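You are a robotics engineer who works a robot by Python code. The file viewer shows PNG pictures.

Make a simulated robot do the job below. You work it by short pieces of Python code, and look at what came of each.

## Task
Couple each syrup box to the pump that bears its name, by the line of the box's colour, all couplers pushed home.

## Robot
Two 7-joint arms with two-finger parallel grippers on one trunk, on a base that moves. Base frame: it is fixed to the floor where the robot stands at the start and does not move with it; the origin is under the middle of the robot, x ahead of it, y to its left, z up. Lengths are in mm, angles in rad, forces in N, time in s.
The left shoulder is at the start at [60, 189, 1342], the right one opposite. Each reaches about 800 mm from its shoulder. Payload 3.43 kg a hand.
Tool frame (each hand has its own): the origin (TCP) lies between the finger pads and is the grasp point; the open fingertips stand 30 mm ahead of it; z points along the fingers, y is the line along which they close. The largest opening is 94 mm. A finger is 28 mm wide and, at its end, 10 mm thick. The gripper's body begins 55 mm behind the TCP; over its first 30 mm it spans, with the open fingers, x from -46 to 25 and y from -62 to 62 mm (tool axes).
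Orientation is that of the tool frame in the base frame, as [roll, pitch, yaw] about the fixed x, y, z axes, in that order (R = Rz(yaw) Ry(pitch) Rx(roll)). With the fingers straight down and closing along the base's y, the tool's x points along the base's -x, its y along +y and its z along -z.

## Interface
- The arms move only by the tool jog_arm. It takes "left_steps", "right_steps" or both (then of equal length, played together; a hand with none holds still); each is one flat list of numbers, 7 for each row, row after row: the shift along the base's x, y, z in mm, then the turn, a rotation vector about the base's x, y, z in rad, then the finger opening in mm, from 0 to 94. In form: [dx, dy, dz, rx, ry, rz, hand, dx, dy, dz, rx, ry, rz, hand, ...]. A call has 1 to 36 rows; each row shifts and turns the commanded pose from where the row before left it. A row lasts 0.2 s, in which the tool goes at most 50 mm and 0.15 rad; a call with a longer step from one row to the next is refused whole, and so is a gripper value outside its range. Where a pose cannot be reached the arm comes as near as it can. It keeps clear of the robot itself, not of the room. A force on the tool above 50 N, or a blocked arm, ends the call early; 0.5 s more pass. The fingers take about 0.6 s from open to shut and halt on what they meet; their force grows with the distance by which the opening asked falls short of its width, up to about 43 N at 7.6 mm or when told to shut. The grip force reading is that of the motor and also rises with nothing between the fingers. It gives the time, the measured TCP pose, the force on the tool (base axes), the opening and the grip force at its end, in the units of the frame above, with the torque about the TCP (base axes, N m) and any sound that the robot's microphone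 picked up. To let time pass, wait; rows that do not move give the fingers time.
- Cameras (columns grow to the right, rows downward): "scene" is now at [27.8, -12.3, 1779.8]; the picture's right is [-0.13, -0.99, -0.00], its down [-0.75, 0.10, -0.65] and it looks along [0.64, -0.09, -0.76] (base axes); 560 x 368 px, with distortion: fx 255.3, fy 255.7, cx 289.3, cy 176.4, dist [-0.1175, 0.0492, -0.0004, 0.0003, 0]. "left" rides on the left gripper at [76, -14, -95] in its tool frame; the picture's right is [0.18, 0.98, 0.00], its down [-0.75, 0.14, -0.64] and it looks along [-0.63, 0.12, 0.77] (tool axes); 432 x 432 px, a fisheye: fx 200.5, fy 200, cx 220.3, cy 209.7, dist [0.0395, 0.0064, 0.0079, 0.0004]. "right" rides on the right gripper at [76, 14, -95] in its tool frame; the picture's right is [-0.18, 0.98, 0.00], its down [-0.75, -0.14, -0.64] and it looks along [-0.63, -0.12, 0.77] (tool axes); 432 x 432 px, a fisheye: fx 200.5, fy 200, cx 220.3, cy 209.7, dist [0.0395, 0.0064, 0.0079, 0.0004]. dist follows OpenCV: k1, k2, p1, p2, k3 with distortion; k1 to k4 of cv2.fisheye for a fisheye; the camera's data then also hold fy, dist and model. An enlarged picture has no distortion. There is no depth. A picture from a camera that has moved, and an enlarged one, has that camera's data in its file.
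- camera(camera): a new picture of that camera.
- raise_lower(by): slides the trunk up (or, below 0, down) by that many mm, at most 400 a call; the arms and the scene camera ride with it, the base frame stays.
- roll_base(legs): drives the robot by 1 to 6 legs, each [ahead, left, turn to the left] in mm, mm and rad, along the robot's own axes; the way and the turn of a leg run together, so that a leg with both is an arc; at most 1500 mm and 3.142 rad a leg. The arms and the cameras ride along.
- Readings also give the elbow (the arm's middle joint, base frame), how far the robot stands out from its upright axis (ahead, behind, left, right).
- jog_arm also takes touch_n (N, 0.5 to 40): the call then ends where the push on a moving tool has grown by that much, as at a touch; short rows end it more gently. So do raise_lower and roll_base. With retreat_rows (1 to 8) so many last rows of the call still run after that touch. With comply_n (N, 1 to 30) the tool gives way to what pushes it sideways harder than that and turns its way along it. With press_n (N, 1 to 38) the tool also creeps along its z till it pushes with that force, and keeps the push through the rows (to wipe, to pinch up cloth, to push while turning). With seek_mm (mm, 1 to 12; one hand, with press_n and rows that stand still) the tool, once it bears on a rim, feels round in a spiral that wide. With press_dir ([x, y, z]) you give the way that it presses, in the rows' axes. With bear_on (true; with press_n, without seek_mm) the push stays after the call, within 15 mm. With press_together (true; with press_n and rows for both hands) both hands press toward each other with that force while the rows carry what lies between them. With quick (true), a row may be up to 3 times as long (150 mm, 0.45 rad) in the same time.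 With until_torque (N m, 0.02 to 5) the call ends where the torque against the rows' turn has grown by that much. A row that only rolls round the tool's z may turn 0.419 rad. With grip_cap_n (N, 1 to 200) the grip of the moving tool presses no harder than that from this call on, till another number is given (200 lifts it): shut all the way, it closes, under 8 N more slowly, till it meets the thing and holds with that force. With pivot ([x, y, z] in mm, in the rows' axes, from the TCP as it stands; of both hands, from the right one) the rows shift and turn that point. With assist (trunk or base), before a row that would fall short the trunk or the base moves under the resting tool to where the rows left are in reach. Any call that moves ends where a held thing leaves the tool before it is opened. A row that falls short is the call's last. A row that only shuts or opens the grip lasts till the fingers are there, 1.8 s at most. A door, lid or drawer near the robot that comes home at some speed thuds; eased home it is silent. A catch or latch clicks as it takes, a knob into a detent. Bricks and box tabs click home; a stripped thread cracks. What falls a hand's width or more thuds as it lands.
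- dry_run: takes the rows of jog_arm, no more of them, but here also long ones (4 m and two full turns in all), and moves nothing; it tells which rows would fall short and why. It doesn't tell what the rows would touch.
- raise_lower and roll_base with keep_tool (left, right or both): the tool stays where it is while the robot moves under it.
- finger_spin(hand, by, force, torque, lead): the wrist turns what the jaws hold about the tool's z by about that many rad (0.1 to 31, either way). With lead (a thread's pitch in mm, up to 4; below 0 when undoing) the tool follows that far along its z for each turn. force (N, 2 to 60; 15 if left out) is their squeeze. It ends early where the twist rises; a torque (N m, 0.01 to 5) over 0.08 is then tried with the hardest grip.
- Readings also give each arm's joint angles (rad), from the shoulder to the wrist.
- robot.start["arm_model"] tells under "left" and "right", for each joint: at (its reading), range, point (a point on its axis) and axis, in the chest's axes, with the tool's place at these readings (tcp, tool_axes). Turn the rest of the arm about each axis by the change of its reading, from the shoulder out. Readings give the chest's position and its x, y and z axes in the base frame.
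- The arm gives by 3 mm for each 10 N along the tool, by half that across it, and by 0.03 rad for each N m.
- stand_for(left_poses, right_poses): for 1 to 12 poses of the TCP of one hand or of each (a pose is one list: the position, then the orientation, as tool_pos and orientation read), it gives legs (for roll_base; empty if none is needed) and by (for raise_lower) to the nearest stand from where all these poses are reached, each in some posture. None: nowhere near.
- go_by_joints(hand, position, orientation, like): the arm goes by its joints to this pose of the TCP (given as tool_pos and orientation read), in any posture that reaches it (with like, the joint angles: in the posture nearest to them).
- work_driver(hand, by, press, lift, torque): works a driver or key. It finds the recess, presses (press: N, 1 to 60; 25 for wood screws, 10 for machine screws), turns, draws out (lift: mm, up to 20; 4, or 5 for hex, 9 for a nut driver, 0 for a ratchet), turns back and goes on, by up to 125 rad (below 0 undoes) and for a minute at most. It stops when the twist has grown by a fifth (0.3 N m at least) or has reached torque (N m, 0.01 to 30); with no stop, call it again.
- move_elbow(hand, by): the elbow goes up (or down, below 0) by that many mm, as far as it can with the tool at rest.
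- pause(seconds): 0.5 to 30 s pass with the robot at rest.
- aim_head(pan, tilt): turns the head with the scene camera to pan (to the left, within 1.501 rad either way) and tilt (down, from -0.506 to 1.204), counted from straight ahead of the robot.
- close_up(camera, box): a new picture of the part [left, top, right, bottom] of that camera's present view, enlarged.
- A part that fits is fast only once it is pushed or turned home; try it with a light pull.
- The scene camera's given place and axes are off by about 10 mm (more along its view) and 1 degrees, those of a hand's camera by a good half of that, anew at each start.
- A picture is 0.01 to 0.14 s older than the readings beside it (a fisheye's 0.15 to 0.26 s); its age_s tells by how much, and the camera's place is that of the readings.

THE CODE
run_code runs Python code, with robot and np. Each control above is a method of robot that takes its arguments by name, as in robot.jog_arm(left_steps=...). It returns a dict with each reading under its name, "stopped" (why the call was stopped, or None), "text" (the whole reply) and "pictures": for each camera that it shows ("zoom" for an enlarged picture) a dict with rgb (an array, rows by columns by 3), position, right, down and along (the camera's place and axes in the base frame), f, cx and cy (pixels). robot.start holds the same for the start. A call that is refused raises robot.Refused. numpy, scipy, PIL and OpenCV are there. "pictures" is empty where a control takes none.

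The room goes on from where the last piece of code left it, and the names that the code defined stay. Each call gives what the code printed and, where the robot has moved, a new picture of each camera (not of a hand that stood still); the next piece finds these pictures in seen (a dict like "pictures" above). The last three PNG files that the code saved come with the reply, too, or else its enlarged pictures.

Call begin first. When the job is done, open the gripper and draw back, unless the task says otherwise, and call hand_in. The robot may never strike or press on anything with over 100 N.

Request:
begin()

```text
The code runs in /workdir/runs/start0.
time: 0.0
left_tool_pos: [383.1, 213.8, 1306.5]
left_orientation: [3.141, 0.002, 3.14]
left_ft_force: [-0.5, 1.2, -0.2]
left_torque: [-0.02, 0.0, -0.03]
left_opening: 93.9
left_grip_force: 0.0
left_joint angles: [0.079, 0.188, -0.035, 2.075, 0.0, 0.913, -0.079]
left_elbow: [148.1, 195.3, 1651.6]
right_tool_pos: [260.6, -358.5, 1316.0]
right_orientation: [3.141, 0.0, -3.14]
right_ft_force: [-1.0, -0.8, 0.4]
right_torque: [0.0, 0.01, 0.03]
right_opening: 94.2
right_grip_force: 0.0
right_joint angles: [0.702, 0.045, -0.131, 2.325, 0.0, 0.904, -0.702]
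right_elbow: [78.7, -207.7, 1660.6]
trunk travel left (down, up): [-914.0, 76.0]
robot x, y, heading: [1.9, 0.4, -0.003]
stands out: [429.0, 230.0, 276.0, 420.0]
chest position: [1.3, -0.6, 1340.9]
chest axes: [[1.0, 0.0, -0.0007], [0.0, 1.0, 0.0003], [0.0007, -0.0003, 1.0]]
head pan, tilt: [-0.134, 0.864]
at 0 s; pictures: scene, right, left
```

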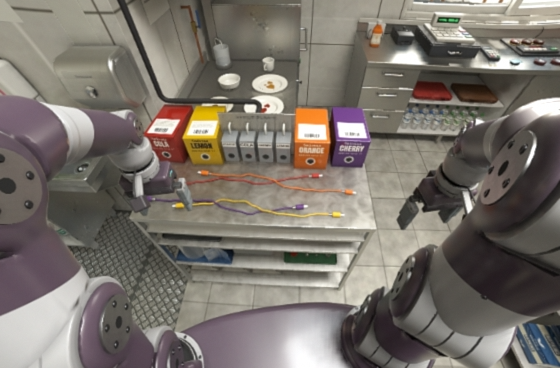

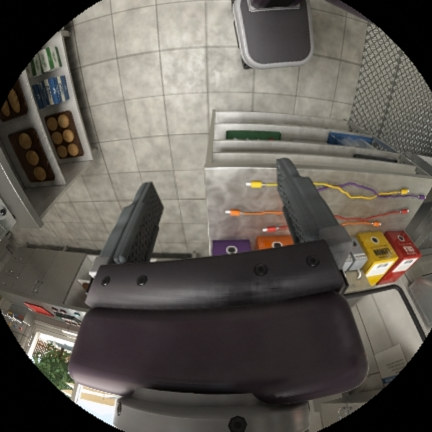

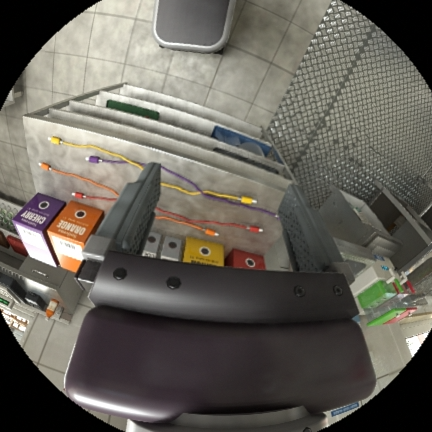

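```python
from PIL import Image
import cv2
def save(p,name,scale=1):
    im=Image.fromarray(p['rgb'] if isinstance(p,dict) else p)
    if scale!=1: im=im.resize((int(im.width*scale),int(im.height*scale)),Image.LANCZOS)
    im.save(name)
r=robot.close_up(camera='scene',box=[130,90,380,240])
print(r['text'])
z=r['pictures']['zoom']; print({k:v for k,v in z.items() if k!='rgb'}, z['rgb'].shape)
r=robot.close_up(camera='scene',box=[210,105,305,175])
print(robot.start.keys())
print(robot.start['arm_model'])
print({k:v for k,v in robot.start['pictures']['scene'].items() if k!='rgb'})
print({k:v for k,v in robot.start['pictures']['left'].items() if k!='rgb'})
```

```text
2.15 times; it has an f, cx and cy of its own
{'position': array([  27.8,  -12.3, 1779.8]), 'right': array([-1.346e-01, -9.909e-01, -2.000e-04]), 'down': array([-0.754 ,  0.1026, -0.6488]), 'along': array([ 0.643 , -0.0872, -0.7609]), 'f': 548.1, 'cx': 360.1, 'cy': 210.3, 'age_s': 0.039} (369, 560, 3)
dict_keys(['stopped', 'text', 'time', 'left_tool_pos', 'left_orientation', 'left_ft_force', 'left_torque', 'left_opening', 'left_grip_force', 'left_joint angles', 'left_elbow', 'right_tool_pos', 'right_orientation', 'right_ft_force', 'right_torque', 'right_opening', 'right_grip_force', 'right_joint angles', 'right_elbow', 'trunk travel left (down, up)', 'robot x, y, heading', 'stands out', 'chest position', 'chest axes', 'head pan, tilt', 'pictures', 'arm_model'])
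{'left': {'at': [0.07802, 0.18832, -0.03543, 2.07555, 0.00052, 0.91298, -0.07837], 'range': [[-2.25147, 2.25147], [-0.31416, 2.70526], [-0.45379, 1.65806], [0.03491, 2.56563], [-2.86234, 2.86234], [-2.00713, 0.95993], [-3.00197, 3.00197]], 'point': [[59.1, 189.2, -99.6], [59.0, 189.2, 0.4], [88.5, 191.6, 156.4], [146.7, 196.2, 308.0], [236.2, 203.2, 282.6], [381.4, 214.5, 170.3], [381.4, 214.4, 100.3]], 'axis': [[-0.0007, 0.0003, 1.0], [-0.0779, 0.997, -0.0004], [-0.0779, 0.997, -0.0004], [-0.0779, 0.997, -0.0004], [-0.7894, -0.0614, 0.6108], [-0.0781, 0.9969, -0.0007], [-0.0008, 0.0006, 1.0]], 'slides': [False, False, False, False, False, False, False], 'tcp': [381.5, 214.3, -34.7], 'tool_axes': [[-1.0, 0.0002, -0.0008], [0.0002, 1.0, -0.0006], [0.0008, -0.0006, -1.0]]}, 'right': {'at': [0.70092, 0.0452, -0.13107, 2.32425, -0.00017, 0.90338, -0.70092], 'range': [[-2.25147, 2.25147], [-0.31416, 2.70526], [-0.45379, 1.65806], [0.03491, 2.56563], [-2.86234, 2.86234], [-2.00713, 0.95993], [-3.00197, 3.00197]], 'point': [[59.1, -188.5, -99.5], [59.0, -188.4, 0.5], [64.4, -193.0, 159.1], [80.3, -206.5, 320.3], [148.6, -264.1, 294.0], [259.1, -357.3, 180.3], [259.2, -357.4, 110.3]], 'axis': [[0.0007, -0.0003, -1.0], [0.6449, 0.7643, 0.0002], [0.6449, 0.7643, 0.0002], [0.6449, 0.7643, 0.0002], [0.6007, -0.5067, -0.6184], [0.6448, 0.7643, 0.0002], [0.0007, -0.0004, -1.0]], 'slides': [False, False, False, False, False, False, False], 'tcp': [259.3, -357.4, -24.7], 'tool_axes': [[-1.0, -0.0002, -0.0007], [-0.0002, 1.0, -0.0004], [0.0007, -0.0004, -1.0]]}}
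{'position': array([  27.8,  -12.3, 1779.8]), 'right': array([-1.346e-01, -9.909e-01, -2.000e-04]), 'down': array([-0.754 ,  0.1026, -0.6488]), 'along': array([ 0.643 , -0.0872, -0.7609]), 'f': 255.3, 'cx': 289.3, 'cy': 176.4, 'fy': 255.7, 'dist': array([-0.1175,  0.0492, -0.0004,  0.0003,  0.    ]), 'model': 'radial', 'age_s': 0.039}
{'position': array([ 307.7,  199.6, 1401. ]), 'right': array([-1.838e-01,  9.829e-01, -7.000e-04]), 'down': array([0.7539, 0.1414, 0.6415]), 'along': array([ 0.6307,  0.1174, -0.7671]), 'f': 200.5, 'cx': 220.3, 'cy': 209.7, 'fy': 200.0, 'dist': array([0.0395, 0.0064, 0.0079, 0.0004]), 'model': 'fisheye', 'age_s': 0.222}
at 0 s; pictures: 002_zoom.png, 003_zoom.png
```

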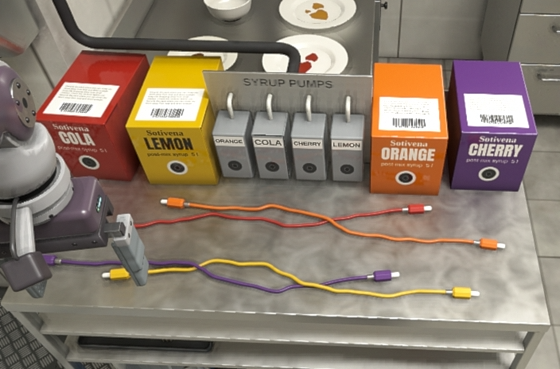

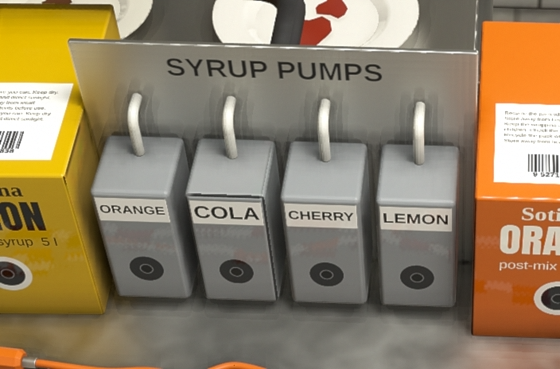

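```python
from scipy.spatial.transform import Rotation as Rot
np.set_printoptions(precision=3,suppress=True,linewidth=160)
def ray(p,u,v):
    f=p['f']; fy=p.get('fy',f)
    x=(u-p['cx'])/f; y=(v-p['cy'])/fy
    m=p.get('model')
    if m=='radial':
        K=np.array([[f,0,p['cx']],[0,fy,p['cy']],[0,0,1.]])
        q=cv2.undistortPointsIter(np.array([[[u,v]]],float),K,np.array(p['dist']),None,None,(3,100,1e-9))[0,0]
        d=np.array([q[0],q[1],1])
    elif m=='fisheye':
        td=np.hypot(x,y); k=p['dist']; t=td
        for i in range(30):
            t=td/(1+k[0]*t**2+k[1]*t**4+k[2]*t**6+k[3]*t**8)
        s=np.sin(t)/td if td>1e-9 else 1
        d=np.array([x*s,y*s,np.cos(t)])
    else: d=np.array([x,y,1])
    w=d[0]*np.array(p['right'])+d[1]*np.array(p['down'])+d[2]*np.array(p['along'])
    return np.array(p['position'],float), w/np.linalg.norm(w)
def proj(p,X):
    d=np.array(X,float)-p['position']
    c=np.array([d@p['right'],d@p['down'],d@p['along']])
    f=p['f']; fy=p.get('fy',f); m=p.get('model')
    if m=='fisheye':
        r=np.hypot(c[0],c[1]); t=np.arctan2(r,c[2]); k=p['dist']
        td=t*(1+k[0]*t**2+k[1]*t**4+k[2]*t**6+k[3]*t**8)
        x,y=c[0]/r*td,c[1]/r*td
    else:
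        x,y=c[0]/c[2],c[1]/c[2]
        if m=='radial':
            k1,k2,p1,p2,k3=p['dist']; r2=x*x+y*y; s=1+k1*r2+k2*r2*r2+k3*r2**3
            x,y=x*s+2*p1*x*y+p2*(r2+2*x*x), y*s+p1*(r2+2*y*y)+2*p2*x*y
    return np.array([f*x+p['cx'],fy*y+p['cy']])
def onz(p,u,v,z):
    o,d=ray(p,u,v); return o+d*(z-o[2])/d[2]
def onplane(p,u,v,P,n):
    o,d=ray(p,u,v); return o+d*((np.array(P)-o)@n)/(d@n)
def tri(obs):
    A=np.zeros((3,3)); b=np.zeros(3); rs=[]
    for p,u,v in obs:
        o,d=ray(p,u,v); M=np.eye(3)-np.outer(d,d); A+=M; b+=M@o; rs.append((o,M))
    X=np.linalg.solve(A,b)
    return X,[round(float(np.linalg.norm(M@(X-o))),1) for o,M in rs]
P0=robot.start['pictures']
for n,(s,l,rr) in {'yelR':((337,214),(55,140),(255,184)),'orR':((348,192),(46,166),(235,212)),'redR':((315,176),(79,195),(271,229)),'purR':((299,207),(94,159),None),'cherry':((348,160),None,(231,249)),'lemon':((205,156),(205,251),(373,240))}.items():
    obs=[(P0['scene'],*s)]
    if l: obs.append((P0['left'],*l))
    if rr: obs.append((P0['right'],*rr))
    print(n,tri(obs))
a=robot.close_up(camera='scene',box=[280,150,374,225])
b=robot.close_up(camera='scene',box=[150,150,260,225])
c=robot.close_up(camera='left',box=[195,180,290,270])
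```

```text
yelR (array([ 548.306, -291.349,  878.775]), [13.2, 4.6, 10.5])
orR (array([ 655.043, -370.802,  875.168]), [13.6, 5.2, 9.9])
redR (array([ 765.942, -244.044,  877.409]), [13.4, 6.5, 9.0])
purR (array([ 587.736, -127.619,  915.841]), [3.4, 3.4])
cherry (array([ 873.117, -425.094,  856.295]), [2.6, 2.6])
lemon (array([936.246, 265.477, 906.224]), [14.9, 10.4, 10.2])
at 0 s; pictures: 004_zoom.png, 005_zoom.png, 006_zoom.png
```

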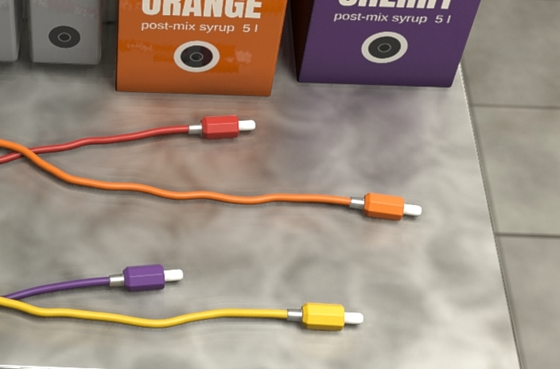

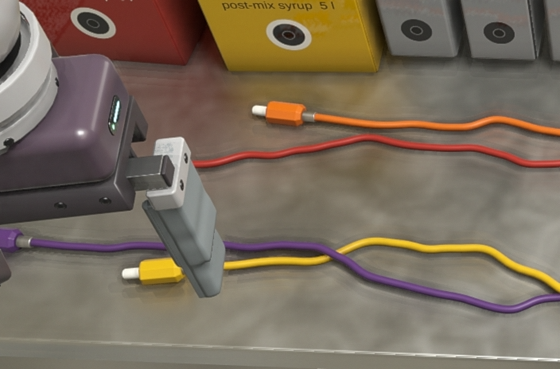

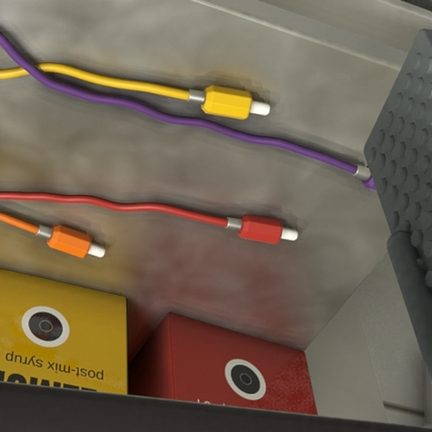

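```python
s=P0['scene']
for n,uv in {'fl':(129,219),'fr':(376,229),'br':(367,165)}.items(): print(n,onz(s,*uv,870))
print('corner fr',tri([(s,376,229),(P0['left'],24,115),(P0['right'],206,168)]))
print('base',tri([(P0['left'],160,45),(P0['right'],248,66)]),tri([(P0['left'],226,45),(P0['right'],310,62)]))
def rd(r,h=None):
    ks=[k for k in r if k not in('text','pictures','chest axes','arm_model') and (h is None or k.startswith(h) or k in('stopped','time'))]
    print({k:(np.round(r[k],3).tolist() if isinstance(r[k],(np.ndarray,list)) and len(r[k]) and not isinstance(r[k][0],str) else r[k]) for k in ks})
r=robot.jog_arm(left_steps=[-20,30,0,0,0,0,94]*6)
print(r['text'])
```

```text
fl [652.234 593.428 870.   ]
fr [ 472.597 -426.451  870.   ]
br [ 817.989 -505.431  870.   ]
corner fr (array([ 468.661, -435.379,  861.106]), [9.5, 2.7, 7.1])
base (array([ 209.415, -176.192,   82.745]), [7.8, 7.8]) (array([189.912, 200.924, 140.433]), [16.7, 16.7])
time: 1.9
left_tool_pos: [261.1, 389.9, 1304.5]
left_orientation: [-3.14, 0.002, 3.14]
left_ft_force: [-0.7, 0.3, -0.9]
left_torque: [0.02, 0.0, -0.01]
left_opening: 93.9
left_grip_force: 0.1
left_joint angles: [0.789, 0.061, 0.003, 2.199, 0.002, 0.88, -0.791]
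left_elbow: [99.7, 229.3, 1655.9]
right_tool_pos: [260.2, -358.5, 1316.4]
right_orientation: [3.141, -0.001, -3.14]
right_ft_force: [-0.1, 0.3, -0.3]
right_torque: [0.02, -0.01, -0.02]
right_opening: 94.2
right_grip_force: 0.0
right_joint angles: [0.702, 0.045, -0.131, 2.323, 0.0, 0.906, -0.702]
right_elbow: [82.8, -207.1, 1660.2]
left joints allow a turn about the tool's z of: [2.094, -3.665]
trunk travel left (down, up): [-914.0, 76.0]
robot x, y, heading: [1.9, 0.4, -0.003]
stands out: [315.0, 230.0, 453.0, 420.0]
chest position: [0.9, -0.3, 1340.9]
chest axes: [[1.0, 0.0, -0.0005], [0.0, 1.0, 0.0001], [0.0005, -0.0001, 1.0]]
head pan, tilt: [-0.134, 0.864]
at 2 s; pictures: scene, left
```

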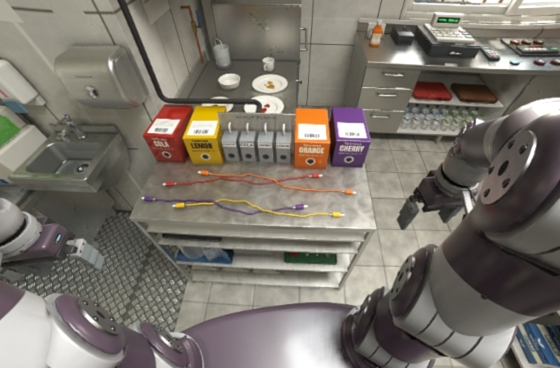

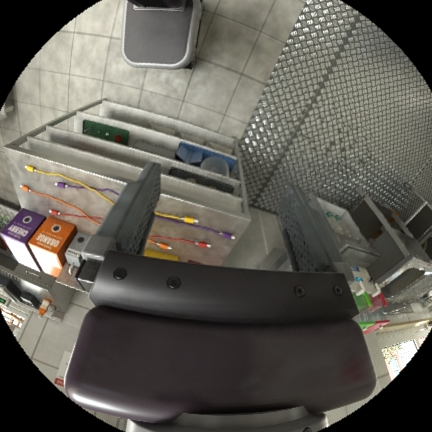

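```python
r=robot.roll_base(legs=[[195,140,0],[0,0,-0.172]])
rd(r)
r=robot.aim_head(pan=0,tilt=1.0)
r=robot.raise_lower(by=-120)
rd(r)
```

```text
{'stopped': None, 'time': 4.5, 'left_tool_pos': [518.5, 476.1, 1304.5], 'left_orientation': [-3.141, 0.0, 2.971], 'left_ft_force': [0.5, -1.1, 0.1], 'left_torque': [-0.03, 0.01, 0.0], 'left_opening': 93.9, 'left_grip_force': 0.0, 'left_joint angles': [0.787, 0.061, 0.003, 2.199, 0.0, 0.88, -0.787], 'left_elbow': [330.0, 342.3, 1656.7], 'right_tool_pos': [390.8, -261.9, 1316.4], 'right_orientation': [3.141, 0.0, 2.97], 'right_ft_force': [0.1, -1.0, -0.7], 'right_torque': [-0.01, 0.04, 0.0], 'right_opening': 94.2, 'right_grip_force': 0.1, 'right_joint angles': [0.702, 0.045, -0.131, 2.323, 0.0, 0.906, -0.702], 'right_elbow': [239.4, -82.4, 1664.8], 'trunk travel left (down, up)': [-914.0, 76.0], 'robot x, y, heading': [196.0, 138.6, -0.172], 'stands out': [315.0, 258.0, 453.0, 420.0], 'chest position': [194.7, 136.2, 1341.0], 'head pan, tilt': [-0.134, 0.864]}
{'stopped': None, 'time': 7.6, 'left_tool_pos': [518.7, 477.2, 1185.6], 'left_orientation': [3.14, 0.001, 2.972], 'left_ft_force': [0.0, -0.2, -0.1], 'left_torque': [-0.02, 0.02, 0.0], 'left_opening': 93.9, 'left_grip_force': 0.0, 'left_joint angles': [0.787, 0.082, -0.04, 2.22, 0.0, 0.878, -0.787], 'left_elbow': [330.2, 343.5, 1537.3], 'right_tool_pos': [391.2, -260.3, 1197.7], 'right_orientation': [-3.142, -0.001, 2.973], 'right_ft_force': [0.1, 0.4, 0.1], 'right_torque': [0.03, 0.0, -0.01], 'right_opening': 94.2, 'right_grip_force': 0.0, 'right_joint angles': [0.7, 0.037, -0.115, 2.311, 0.0, 0.909, -0.7], 'right_elbow': [238.3, -79.7, 1541.0], 'trunk travel left (down, up)': [-794.0, 196.0], 'robot x, y, heading': [196.0, 138.6, -0.17], 'stands out': [315.0, 258.0, 453.0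, 420.0], 'chest position': [194.6, 135.4, 1220.6], 'head pan, tilt': [-0.002, 1.0]}
at 8 s; pictures: scene, right, left
```

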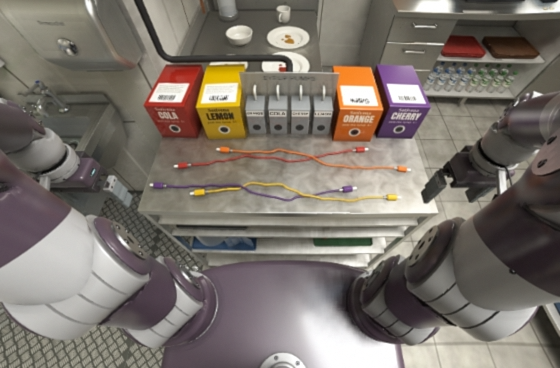

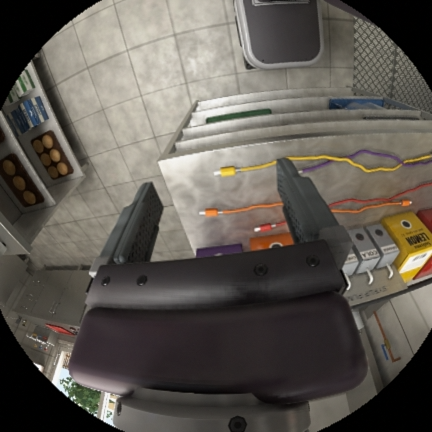

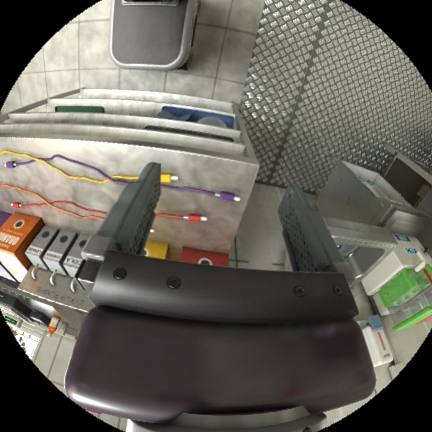

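```python
S1=dict(seen)
A1=robot.close_up(camera='scene',box=[140,100,290,215])['pictures']['zoom']
A2=robot.close_up(camera='scene',box=[280,100,430,215])['pictures']['zoom']
A3=robot.close_up(camera='scene',box=[230,140,330,210])['pictures']['zoom']
save(A1,'a1.png',2);save(A2,'a2.png',2);save(A3,'a3.png',2)
```

```text
at 8 s; pictures: a1.png, a2.png, a3.png
```

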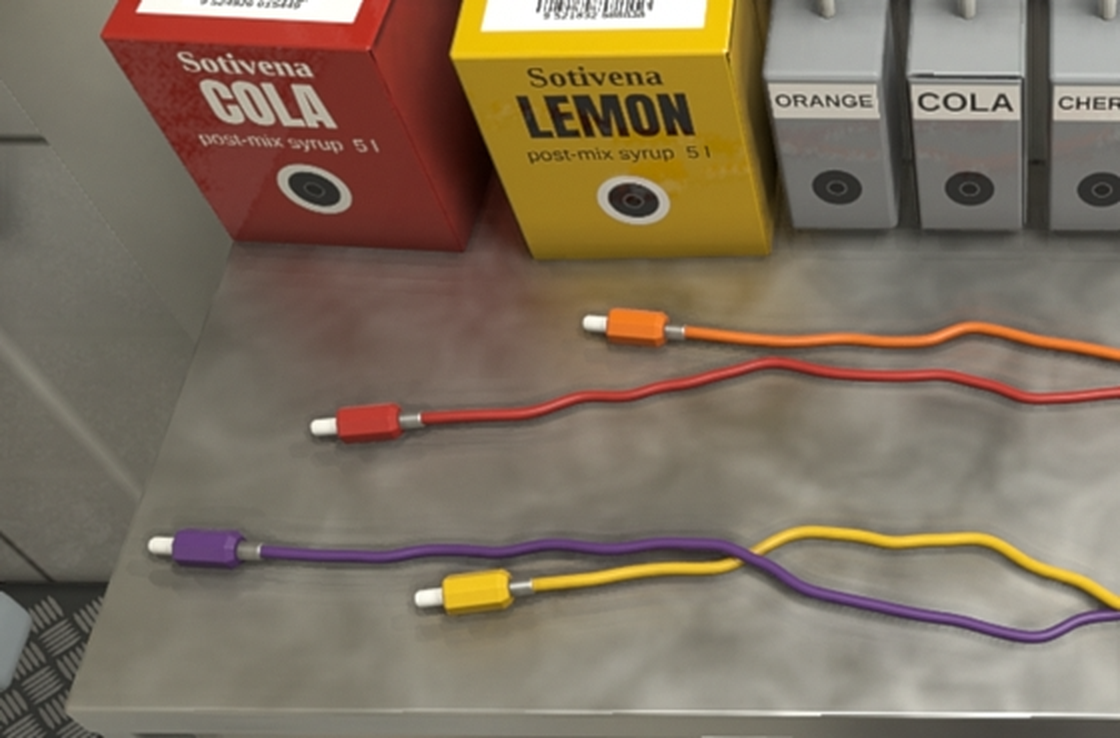

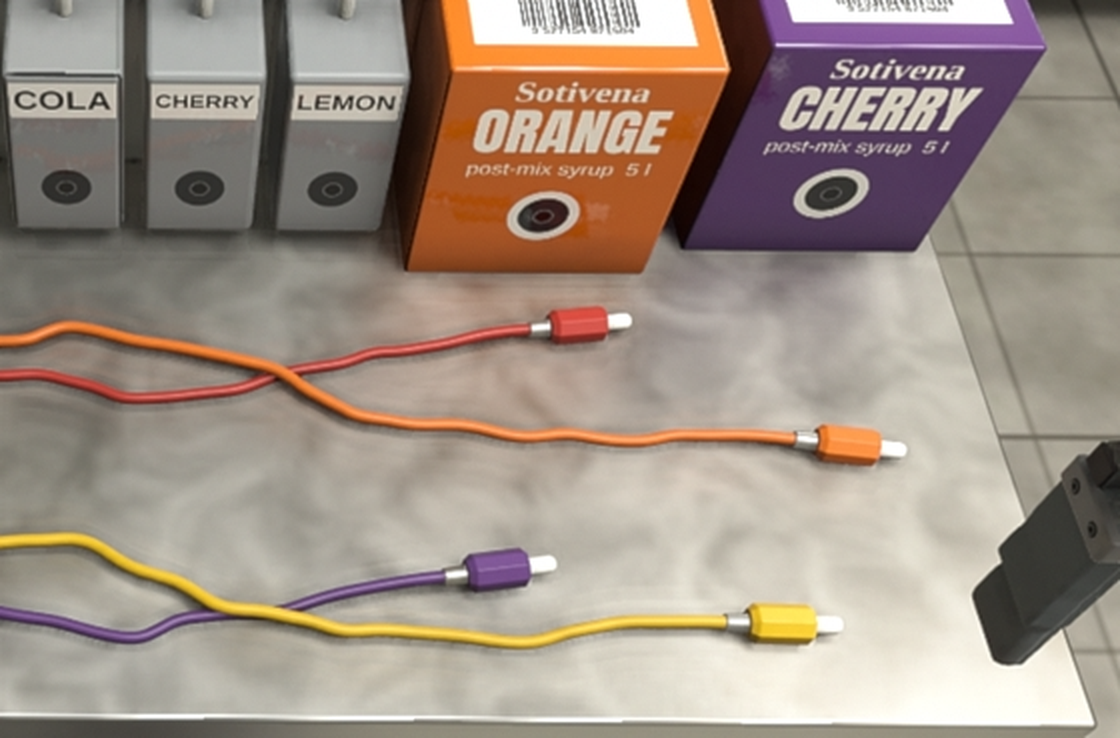

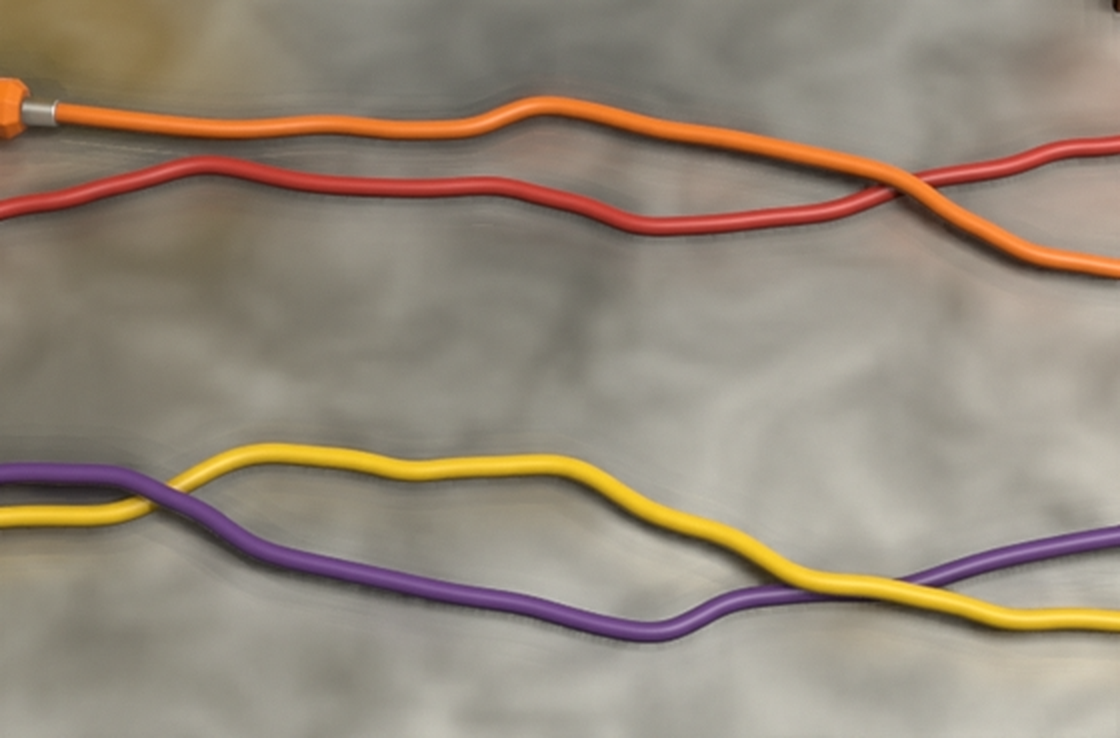

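```python
PSI=-0.172; O=np.array([196,138.6,0.])
RT=Rot.from_euler('z',PSI).as_matrix()
def T(X): return RT.T@(np.array(X,float)-O)
def B(X): return RT@np.array(X,float)+O
ZT=865
pts={'orL':(A1,(583,323),(608,325),(668,329)),'redL':(A1,(310,428),(337,425),(403,421)),'purL':(A1,(148,547),(173,548),(243,550)),'yelL':(A1,(414,598),(443,595),(513,589)),
'redR':(A2,(632,321),(607,323),(549,327)),'orR':(A2,(907,450),(880,447),(815,441)),'purR':(A2,(557,564),(529,567),(465,573)),'yelR':(A2,(844,625),(816,624),(749,622))}
for k,(p,*uv) in pts.items():
    X=[T(onz(p,u/2,v/2,ZT+12)) for u,v in uv]
    print(k,np.round(X[0],0),np.round(X[1],0),np.round(X[2],0),round(np.linalg.norm(X[0]-X[1]),1),round(np.linalg.norm(X[2]-X[1]),1))
for k,(p,c1,c2,so,top) in {'cola':(A1,(233,240),(464,250),(314,189),(373,50)),'lemon':(A1,(535,259),(771,254),(633,200),(731,53)),'orange':(A2,(405,270),(643,273),(543,215),(729,70)),'cherry':(A2,(682,249),(917,252),(831,193),(1046,48))}.items():
    a,b=onz(p,c1[0]/2,c1[1]/2,ZT),onz(p,c2[0]/2,c2[1]/2,ZT)
    n=np.cross(b-a,[0,0,1]); n/=np.linalg.norm(n)
    print(k,T(a).round(0),T(b).round(0),'sock',T(onplane(p,so[0]/2,so[1]/2,a,n)).round(0),'top',T(onplane(p,top[0]/2,top[1]/2,a,n)).round(0))
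print(T(onz(A1,35,355,ZT)),T(onz(A2,547,362,ZT)))
def Rtool(yaw,tilt,roll=0):
    # yaw: heading of the coupler nose in the table frame; tilt of the fingers toward the nose; roll about the nose axis
    R0=np.diag([-1.,1,-1])
    return (Rot.from_euler('z',yaw+PSI)*Rot.from_euler('x',roll)*Rot.from_euler('y',-tilt)).as_matrix()@R0
print(Rtool(-PSI,0.5))
last={}
def upd(r):
    last.update({k:v for k,v in r.items() if k not in('pictures',)}); return r
def pose(h): return np.array(last[h+'_tool_pos'],float),Rot.from_euler('xyz',last[h+'_orientation']).as_matrix()
upd(r)
def rows_to(h,P,R,op,mm=40,rad=0.12,start=None,nmin=1):
    p0,R0=start or pose(h)
    d=np.array(P)-p0; w=Rot.from_matrix(R@R0.T).as_rotvec()
    n=int(max(nmin,np.ceil(np.linalg.norm(d)/mm),np.ceil(np.linalg.norm(w)/rad)))
    return [list(d/n)+list(w/n)+[op]]*n
def flat(rows): return [float(x) for r_ in rows for x in r_]
def eul(R): return list(Rot.from_matrix(R).as_euler('xyz'))
for h,P,yaw,t in [('left',[640,380,945],0,.52),('left',[640,30,945],0,.52),('right',[640,30,945],0,.52),('right',[640,-430,945],0,.52),('left',[560,-270,900],-1.57,.52),('right',[560,-270,900],-1.57,.52),('left',[560,200,900],1.57,.52),('right',[560,200,900],1.57,.52)]:
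    rr=robot.dry_run(**{h+'_steps':flat(rows_to(h,B(P),Rtool(yaw,t),50,mm=100,rad=.3))})
    print(h,P,yaw,rr['text'])
```

```text
orL [637. 282. 877.] [635. 266. 877.] [632. 228. 877.] 16.0 38.0
redL [556. 433. 877.] [559. 417. 877.] [562. 378. 877.] 15.8 39.0
purL [474. 504. 877.] [473. 490. 877.] [472. 450. 877.] 14.5 40.2
yelL [441. 346. 877.] [443. 330. 877.] [447. 291. 877.] 15.9 38.6
redR [ 638. -312.  877.] [ 636. -296.  877.] [ 633. -260.  877.] 15.9 36.7
orR [ 541. -458.  877.] [ 543. -443.  877.] [ 547. -405.  877.] 15.5 37.6
purR [ 463. -240.  877.] [ 461. -224.  877.] [ 457. -188.  877.] 16.2 36.7
yelR [ 425. -393.  877.] [ 425. -377.  877.] [ 426. -341.  877.] 15.3 36.6
cola [716. 528. 865.] [707. 374. 865.] sock [712. 453. 917.] top [ 707.  373. 1034.]
lemon [700. 326. 865.] [704. 172. 865.] sock [702. 251. 918.] top [ 704.  171. 1035.]
orange [ 690. -177.  865.] [ 687. -331.  865.] sock [ 688. -255.  918.] top [ 687. -332. 1037.]
cherry [ 708. -360.  865.] [ 705. -513.  865.] sock [ 706. -437.  919.] top [ 705. -513. 1037.]
[378.084 523.129 865.   ] [ 370.877 -518.831  865.   ]
[[-0.878  0.     0.479]
 [ 0.     1.     0.   ]
 [-0.479  0.    -0.878]]
left [640, 380, 945] 0 every row is in reach
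left [640, 30, 945] 0 every row is in reach
right [640, 30, 945] 0 every row is in reach
right [640, -430, 945] 0 every row is in reach
left [560, -270, 900] -1.57 left hand would fall short: row 8 (row 8: joint 6 at its end (1 is at the shoulder); short by 40.0 mm and 0.087 rad; no clear posture reaches the last pose from here; it does with the base 71.0 mm ahead and -71.0 to the left; with assist the robot looks for a place from which the rows are in reach)
right [560, -270, 900] -1.57 every row is in reach
left [560, 200, 900] 1.57 every row is in reach
right [560, 200, 900] 1.57 every row is in reach
at 8 s; pictures: scene
```

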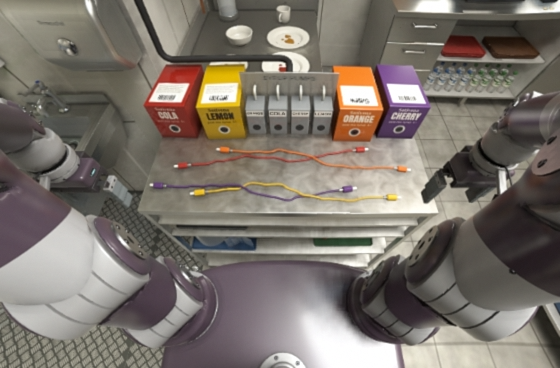

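```python
def st(h):
    p,R=pose(h); Rr=RT.T@R
    print(h,'T',T(p).round(1),'z',Rr[:,2].round(3),'y',Rr[:,1].round(3),'F',(RT.T@np.array(last[h+'_ft_force'])).round(1),'op',last[h+'_opening'],'gf',last[h+'_grip_force'],'q',np.round(last[h+'_joint angles'],2),'stop',last['stopped'])
def go(h,P,R,op,mm=40,rad=0.12,**kw):
    rows=rows_to(h,B(P),R,op,mm,rad)
    while rows:
        r=upd(robot.jog_arm(**{h+'_steps':flat(rows[:36])},**kw)); rows=rows[36:]
        if r['stopped']: print('STOP',r['stopped']); break
    return r
def go2(PL,RL,ol,PR,RR,o_r,mm=40,rad=0.12):
    n=max(len(rows_to('left',B(PL),RL,ol,mm,rad)),len(rows_to('right',B(PR),RR,o_r,mm,rad)))
    r=upd(robot.jog_arm(left_steps=flat(rows_to('left',B(PL),RL,ol,mm,rad,nmin=n)),right_steps=flat(rows_to('right',B(PR),RR,o_r,mm,rad,nmin=n))))
    if r['stopped']: print('STOP',r['stopped'])
    return r
TH=np.radians(30)
r=go2([540,300,1030],Rtool(0,TH),94,[540,-300,1030],Rtool(0,TH),94)
st('left');st('right');print(r['text'])
```

```text
left T [ 539.4  296.5 1031.1] z [ 0.5   -0.002 -0.866] y [0.006 1.    0.001] F [ 0.2  0.2 -0.1] op 93.9 gf 0.1 q [ 0.29  0.41  0.63  1.54  1.17  0.16 -1.42] stop None
right T [ 537.1 -301.4 1029.8] z [ 0.501 -0.001 -0.865] y [ 0.002  1.    -0.001] F [ 0.2 -0.1 -0.3] op 94.2 gf 0.1 q [ 0.29  0.41  0.63  1.55  1.24  0.15 -1.48] stop None
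time: 10.1
left_tool_pos: [778.2, 338.4, 1031.1]
left_orientation: [3.14, 0.524, 2.963]
left_ft_force: [0.2, 0.2, -0.1]
left_torque: [-0.01, -0.03, -0.01]
left_opening: 93.9
left_grip_force: 0.1
left_joint angles: [0.286, 0.408, 0.627, 1.538, 1.171, 0.155, -1.424]
left_elbow: [501.5, 337.8, 1418.6]
right_tool_pos: [673.6, -250.3, 1029.8]
right_orientation: [-3.141, 0.525, 2.968]
right_ft_force: [0.2, -0.1, -0.3]
right_torque: [0.03, -0.01, 0.03]
right_opening: 94.2
right_grip_force: 0.1
right_joint angles: [0.286, 0.407, 0.63, 1.548, 1.243, 0.148, -1.485]
right_elbow: [415.7, -156.2, 1418.2]
left joints allow a turn about the tool's z of: [2.443, -5.061]
right joints allow a turn about the tool's z of: [5.236, -2.443]
trunk travel left (down, up): [-794.0, 196.0]
robot x, y, heading: [196.0, 138.6, -0.17]
stands out: [567.0, 258.0, 362.0, 361.0]
chest position: [196.9, 134.8, 1221.6]
chest axes: [[0.9856, -0.1691, -0.0011], [0.1691, 0.9856, 0.0], [0.0011, -0.0002, 1.0]]
head pan, tilt: [-0.002, 1.0]
at 10 s; pictures: scene, right, left
```

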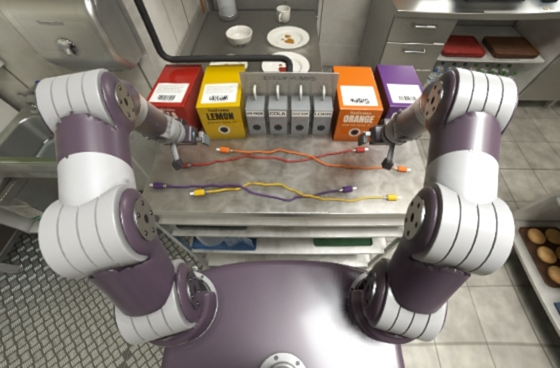

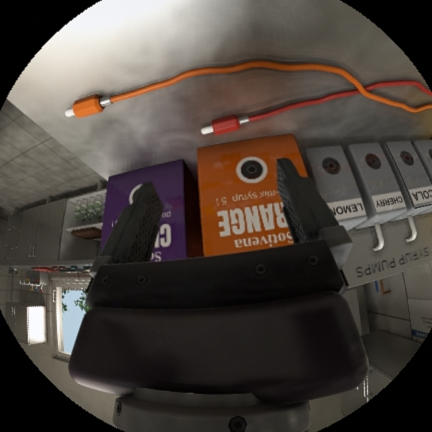

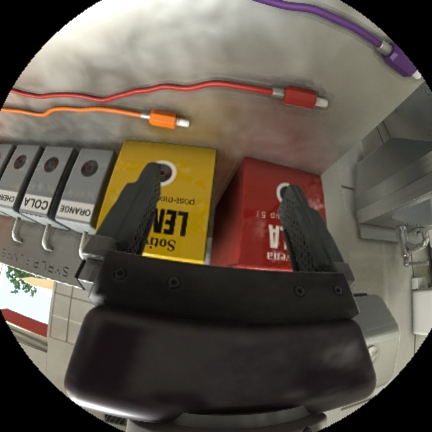

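```python
def campose(h):
    return robot.camera(camera=h)['pictures'][h]
def look(h,X,half=36,cp=None):
    cp=cp or campose(h)
    u,v=proj(cp,B(X))
    W,H=(560,368) if h=='scene' else (432,432)
    hx=half*W/H
    u=np.clip(u,hx,W-hx); v=np.clip(v,half,H-half)
    z=robot.close_up(camera=h,box=[int(round(u-hx)),int(round(v-half)),int(round(u+hx)),int(round(v+half))])['pictures']['zoom']
    if h!='scene': z['tool']=pose(h); z['hand']=h
    return z
def mosaic(ps,name,cols=2,scale=1.0,rot=False):
    ims=[p['rgb'] if isinstance(p,dict) else p for p in ps]
    if rot: ims=[i[::-1,::-1] for i in ims]
    h=max(i.shape[0] for i in ims); w=max(i.shape[1] for i in ims)
    rows=(len(ims)+cols-1)//cols
    M=np.zeros((rows*h,cols*w,3),np.uint8)
    for k,i in enumerate(ims): M[(k//cols)*h:(k//cols)*h+i.shape[0],(k%cols)*w:(k%cols)*w+i.shape[1]]=i
    save(M,name,scale)
cp=campose('right')
zs=[look('right',X,cp=cp) for X in ([635,-280,877],[545,-425,877],[688,-255,918],[720,-120,918])]
mosaic(zs,'m.png',2,1.3)
print({k:v for k,v in zs[0].items() if k!='rgb'},zs[0]['rgb'].shape)
```

```text
{'position': array([ 564.4, -217.6, 1072.3]), 'right': array([0.326, 0.941, 0.092]), 'down': array([ 0.302, -0.196,  0.933]), 'along': array([ 0.896, -0.276, -0.348]), 'f': 986.0, 'cx': 121.3, 'cy': 660.8, 'age_s': 0.19, 'tool': (array([ 673.6, -250.3, 1029.8]), array([[-0.852,  0.173,  0.494],
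       [ 0.149,  0.985, -0.087],
       [-0.501, -0.001, -0.865]])), 'hand': 'right'} (432, 432, 3)
at 10 s; pictures: m.png
```

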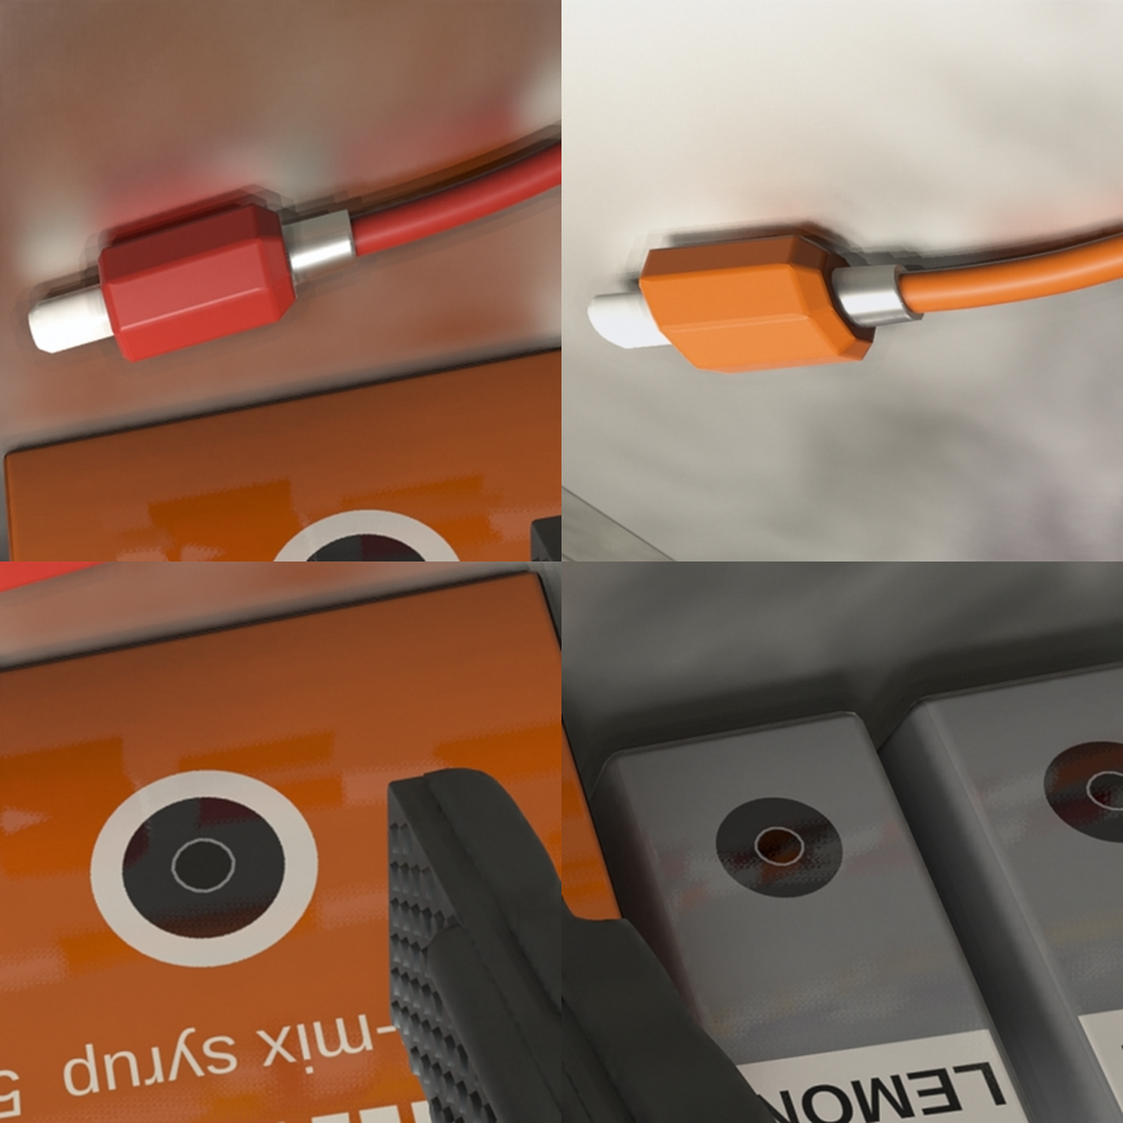

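```python
from scipy import ndimage as ndi, optimize as opt
s1=S1['scene']
SOCK={'bCOLA':[712,453,917],'bLEMON':[702,251,918],'bORANGE':[688,-255,918],'bCHERRY':[706,-437,919]}
for k,(p,u,v) in {'pORANGE':(A1,836,187),'pCOLA':(A1,969,188),'pCHERRY':(A2,199,187),'pLEMON':(A2,332,189)}.items():
    SOCK[k]=T(onz(p,u/2,v/2,918)); print(k,SOCK[k])
SOCK={k:np.array(v,float) for k,v in SOCK.items()}
def projN(p,X):
    d=X-p['position']; c=np.stack([d@p['right'],d@p['down'],d@p['along']],-1)
    return p['f']*c[...,0]/c[...,2]+p['cx'],p['f']*c[...,1]/c[...,2]+p['cy']
def rect(p,X,e1,e2,half=40,res=0.2):
    g=np.arange(-half,half+1e-6,res); U,V=np.meshgrid(g,g)
    W=B(X)+U[...,None]*(RT@np.array(e1,float))+V[...,None]*(RT@np.array(e2,float))
    u,v=projN(p,W)
    return cv2.remap(p['rgb'],u.astype(np.float32),v.astype(np.float32),cv2.INTER_CUBIC),u,v
def ring(p,X,half=36,res=0.2):
    im,u,v=rect(p,X,[0,-1,0],[0,0,-1],half,res)
    g=im.astype(np.float32).mean(2)
    rid=np.clip(ndi.gaussian_filter(g,1)-ndi.gaussian_filter(g,5),-8,12)
    best=None
    k=np.arange(-90,91)*res; RR=np.hypot(*np.meshgrid(k,k))
    for r0 in np.arange(5.0,7.01,0.15):
        K=np.exp(-((RR-r0)/0.3)**2); K/=K.sum()
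        D=((RR>r0*1.3)&(RR<r0*2.2)).astype(float); D/=D.sum()
        sc=cv2.filter2D(rid,-1,K.astype(np.float32))-0.04*cv2.filter2D(g,-1,D.astype(np.float32))
        sc[:40]=-99;sc[-40:]=-99;sc[:,:40]=-99;sc[:,-40:]=-99
        i,j=np.unravel_index(sc.argmax(),sc.shape)
        if best is None or sc[i,j]>best[0]: best=(sc[i,j],i,j,r0)
    s_,i,j,r0=best
    vis=im.copy(); cv2.circle(vis,(int(j),int(i)),2,(0,255,0),-1); cv2.circle(vis,(int(j),int(i)),int(r0*1.3/res),(0,255,0),1)
    return (float(u[i,j]),float(v[i,j])),s_,r0,vis
OBS=[]
def survey(h,names,half=40):
    cp=campose(h); out=[]
    for k in names:
        z=look(h,SOCK[k],half,cp)
        uv,s_,r0,vis=ring(z,SOCK[k])
        cv2.putText(vis,f'{len(OBS)} {h[0]} {k} {s_:.1f} {r0:.1f}',(4,18),0,0.6,(255,255,255),2)
        OBS.append(dict(h=h,k=k,p=z,uv=uv,s=s_,r=r0)); out.append(vis)
    return out
V=survey('right',['bORANGE','pLEMON','pCHERRY'])+survey('left',['pORANGE','pCOLA'])
go2([560,350,960],Rtool(0,TH),94,[560,-340,960],Rtool(0,TH),94)
V+=survey('right',['bORANGE','bCHERRY','pLEMON'])+survey('left',['bCOLA','bLEMON','pORANGE'])
mosaic(V,'m.png',4,0.8)
```

```text
pORANGE [712.988 124.607 918.   ]
pCOLA [712.173  40.817 918.   ]
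pCHERRY [711.881 -42.475 918.   ]
pLEMON [ 710.222 -125.7    918.   ]
at 12 s; pictures: scene, right, left, m.png
```

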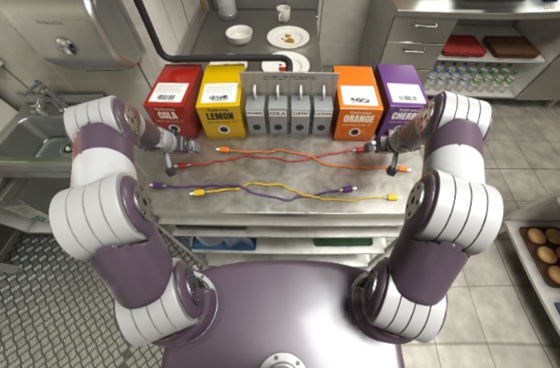

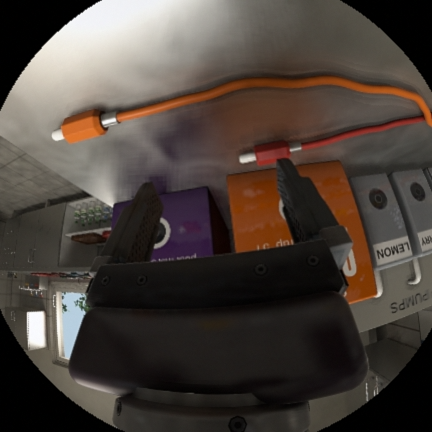

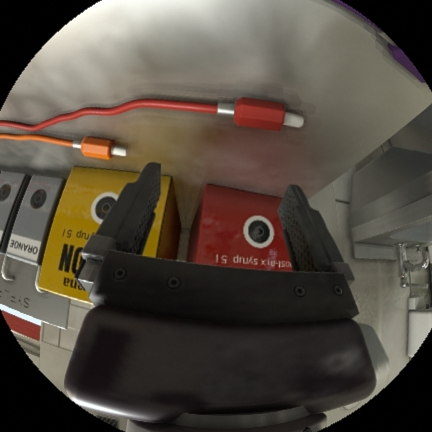

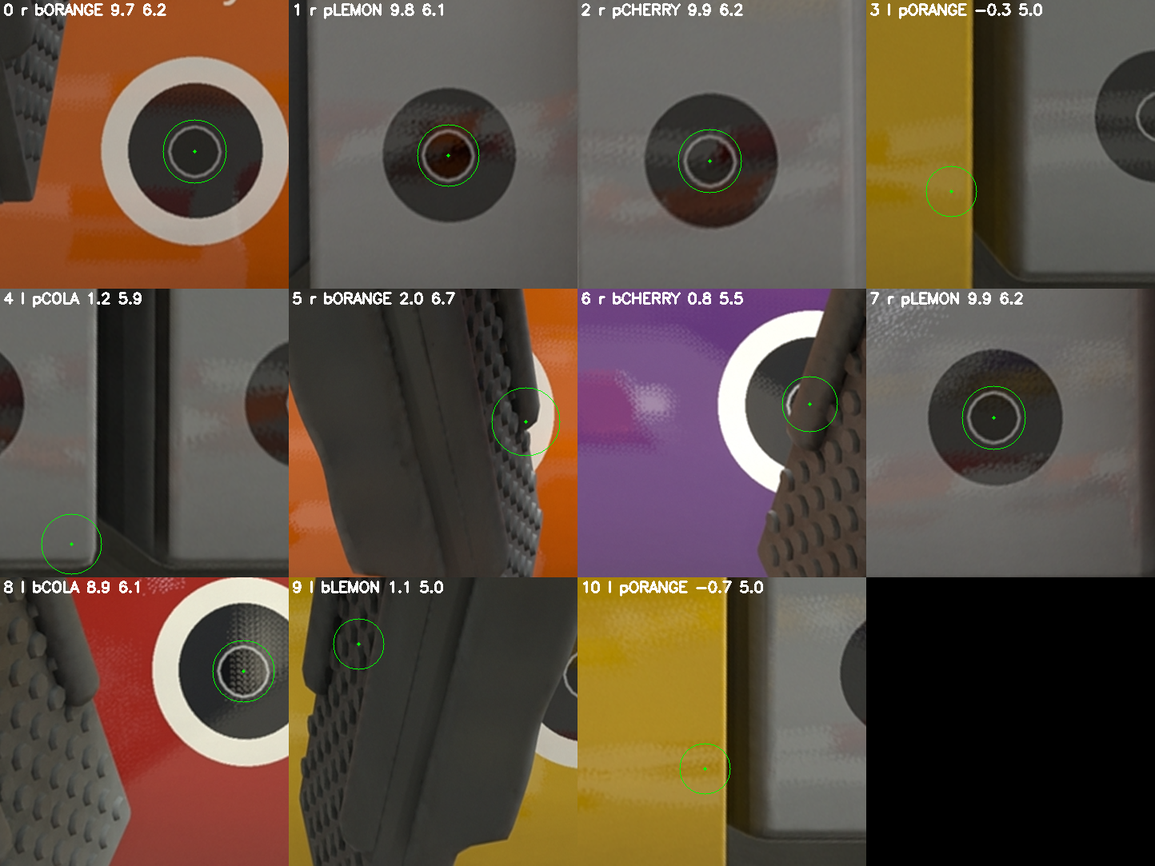

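```python
def survey(h,names,half=44,win=60,thr=6.5):
    cp=campose(h); out=[]
    for k in names:
        u,v=proj(cp,B(SOCK[k]))
        if np.hypot(u-220,v-210)>205 or min(u,v,432-u,432-v)<15: continue
        z=look(h,SOCK[k],half,cp)
        uv,s_,r0,vis=ring(z,SOCK[k],win)
        vis=cv2.resize(vis,(240,240),interpolation=cv2.INTER_AREA)
        cv2.putText(vis,f'{len(OBS)} {h[0]} {k} {s_:.1f}',(4,18),0,0.6,(255,255,255),2)
        if s_>thr: OBS.append(dict(h=h,k=k,p=z,uv=uv,s=s_,r=r0)); out.append(vis)
    return out
OBS=[o for o in OBS if o['s']>6.5]
for k in SOCK: SOCK[k]=SOCK[k]+np.array([5,-20 if SOCK[k][1]>0 else -8,0])
LN=['bCOLA','bLEMON','pORANGE','pCOLA','pCHERRY']; RN=['bCHERRY','bORANGE','pLEMON','pCHERRY','pCOLA']
V=[]
go2([570,240,975],Rtool(0,TH),94,[570,-260,975],Rtool(0,TH),94)
V+=survey('left',LN,win=45)+survey('right',RN,win=45)
go2([560,330,1060],Rtool(0.0,0.6),94,[560,-350,1060],Rtool(0.0,0.6),94)
V+=survey('left',LN,win=45)+survey('right',RN,win=45)
mosaic(V,'m.png',5,1)
```

```text
at 16 s; pictures: scene, right, left, m.png
```

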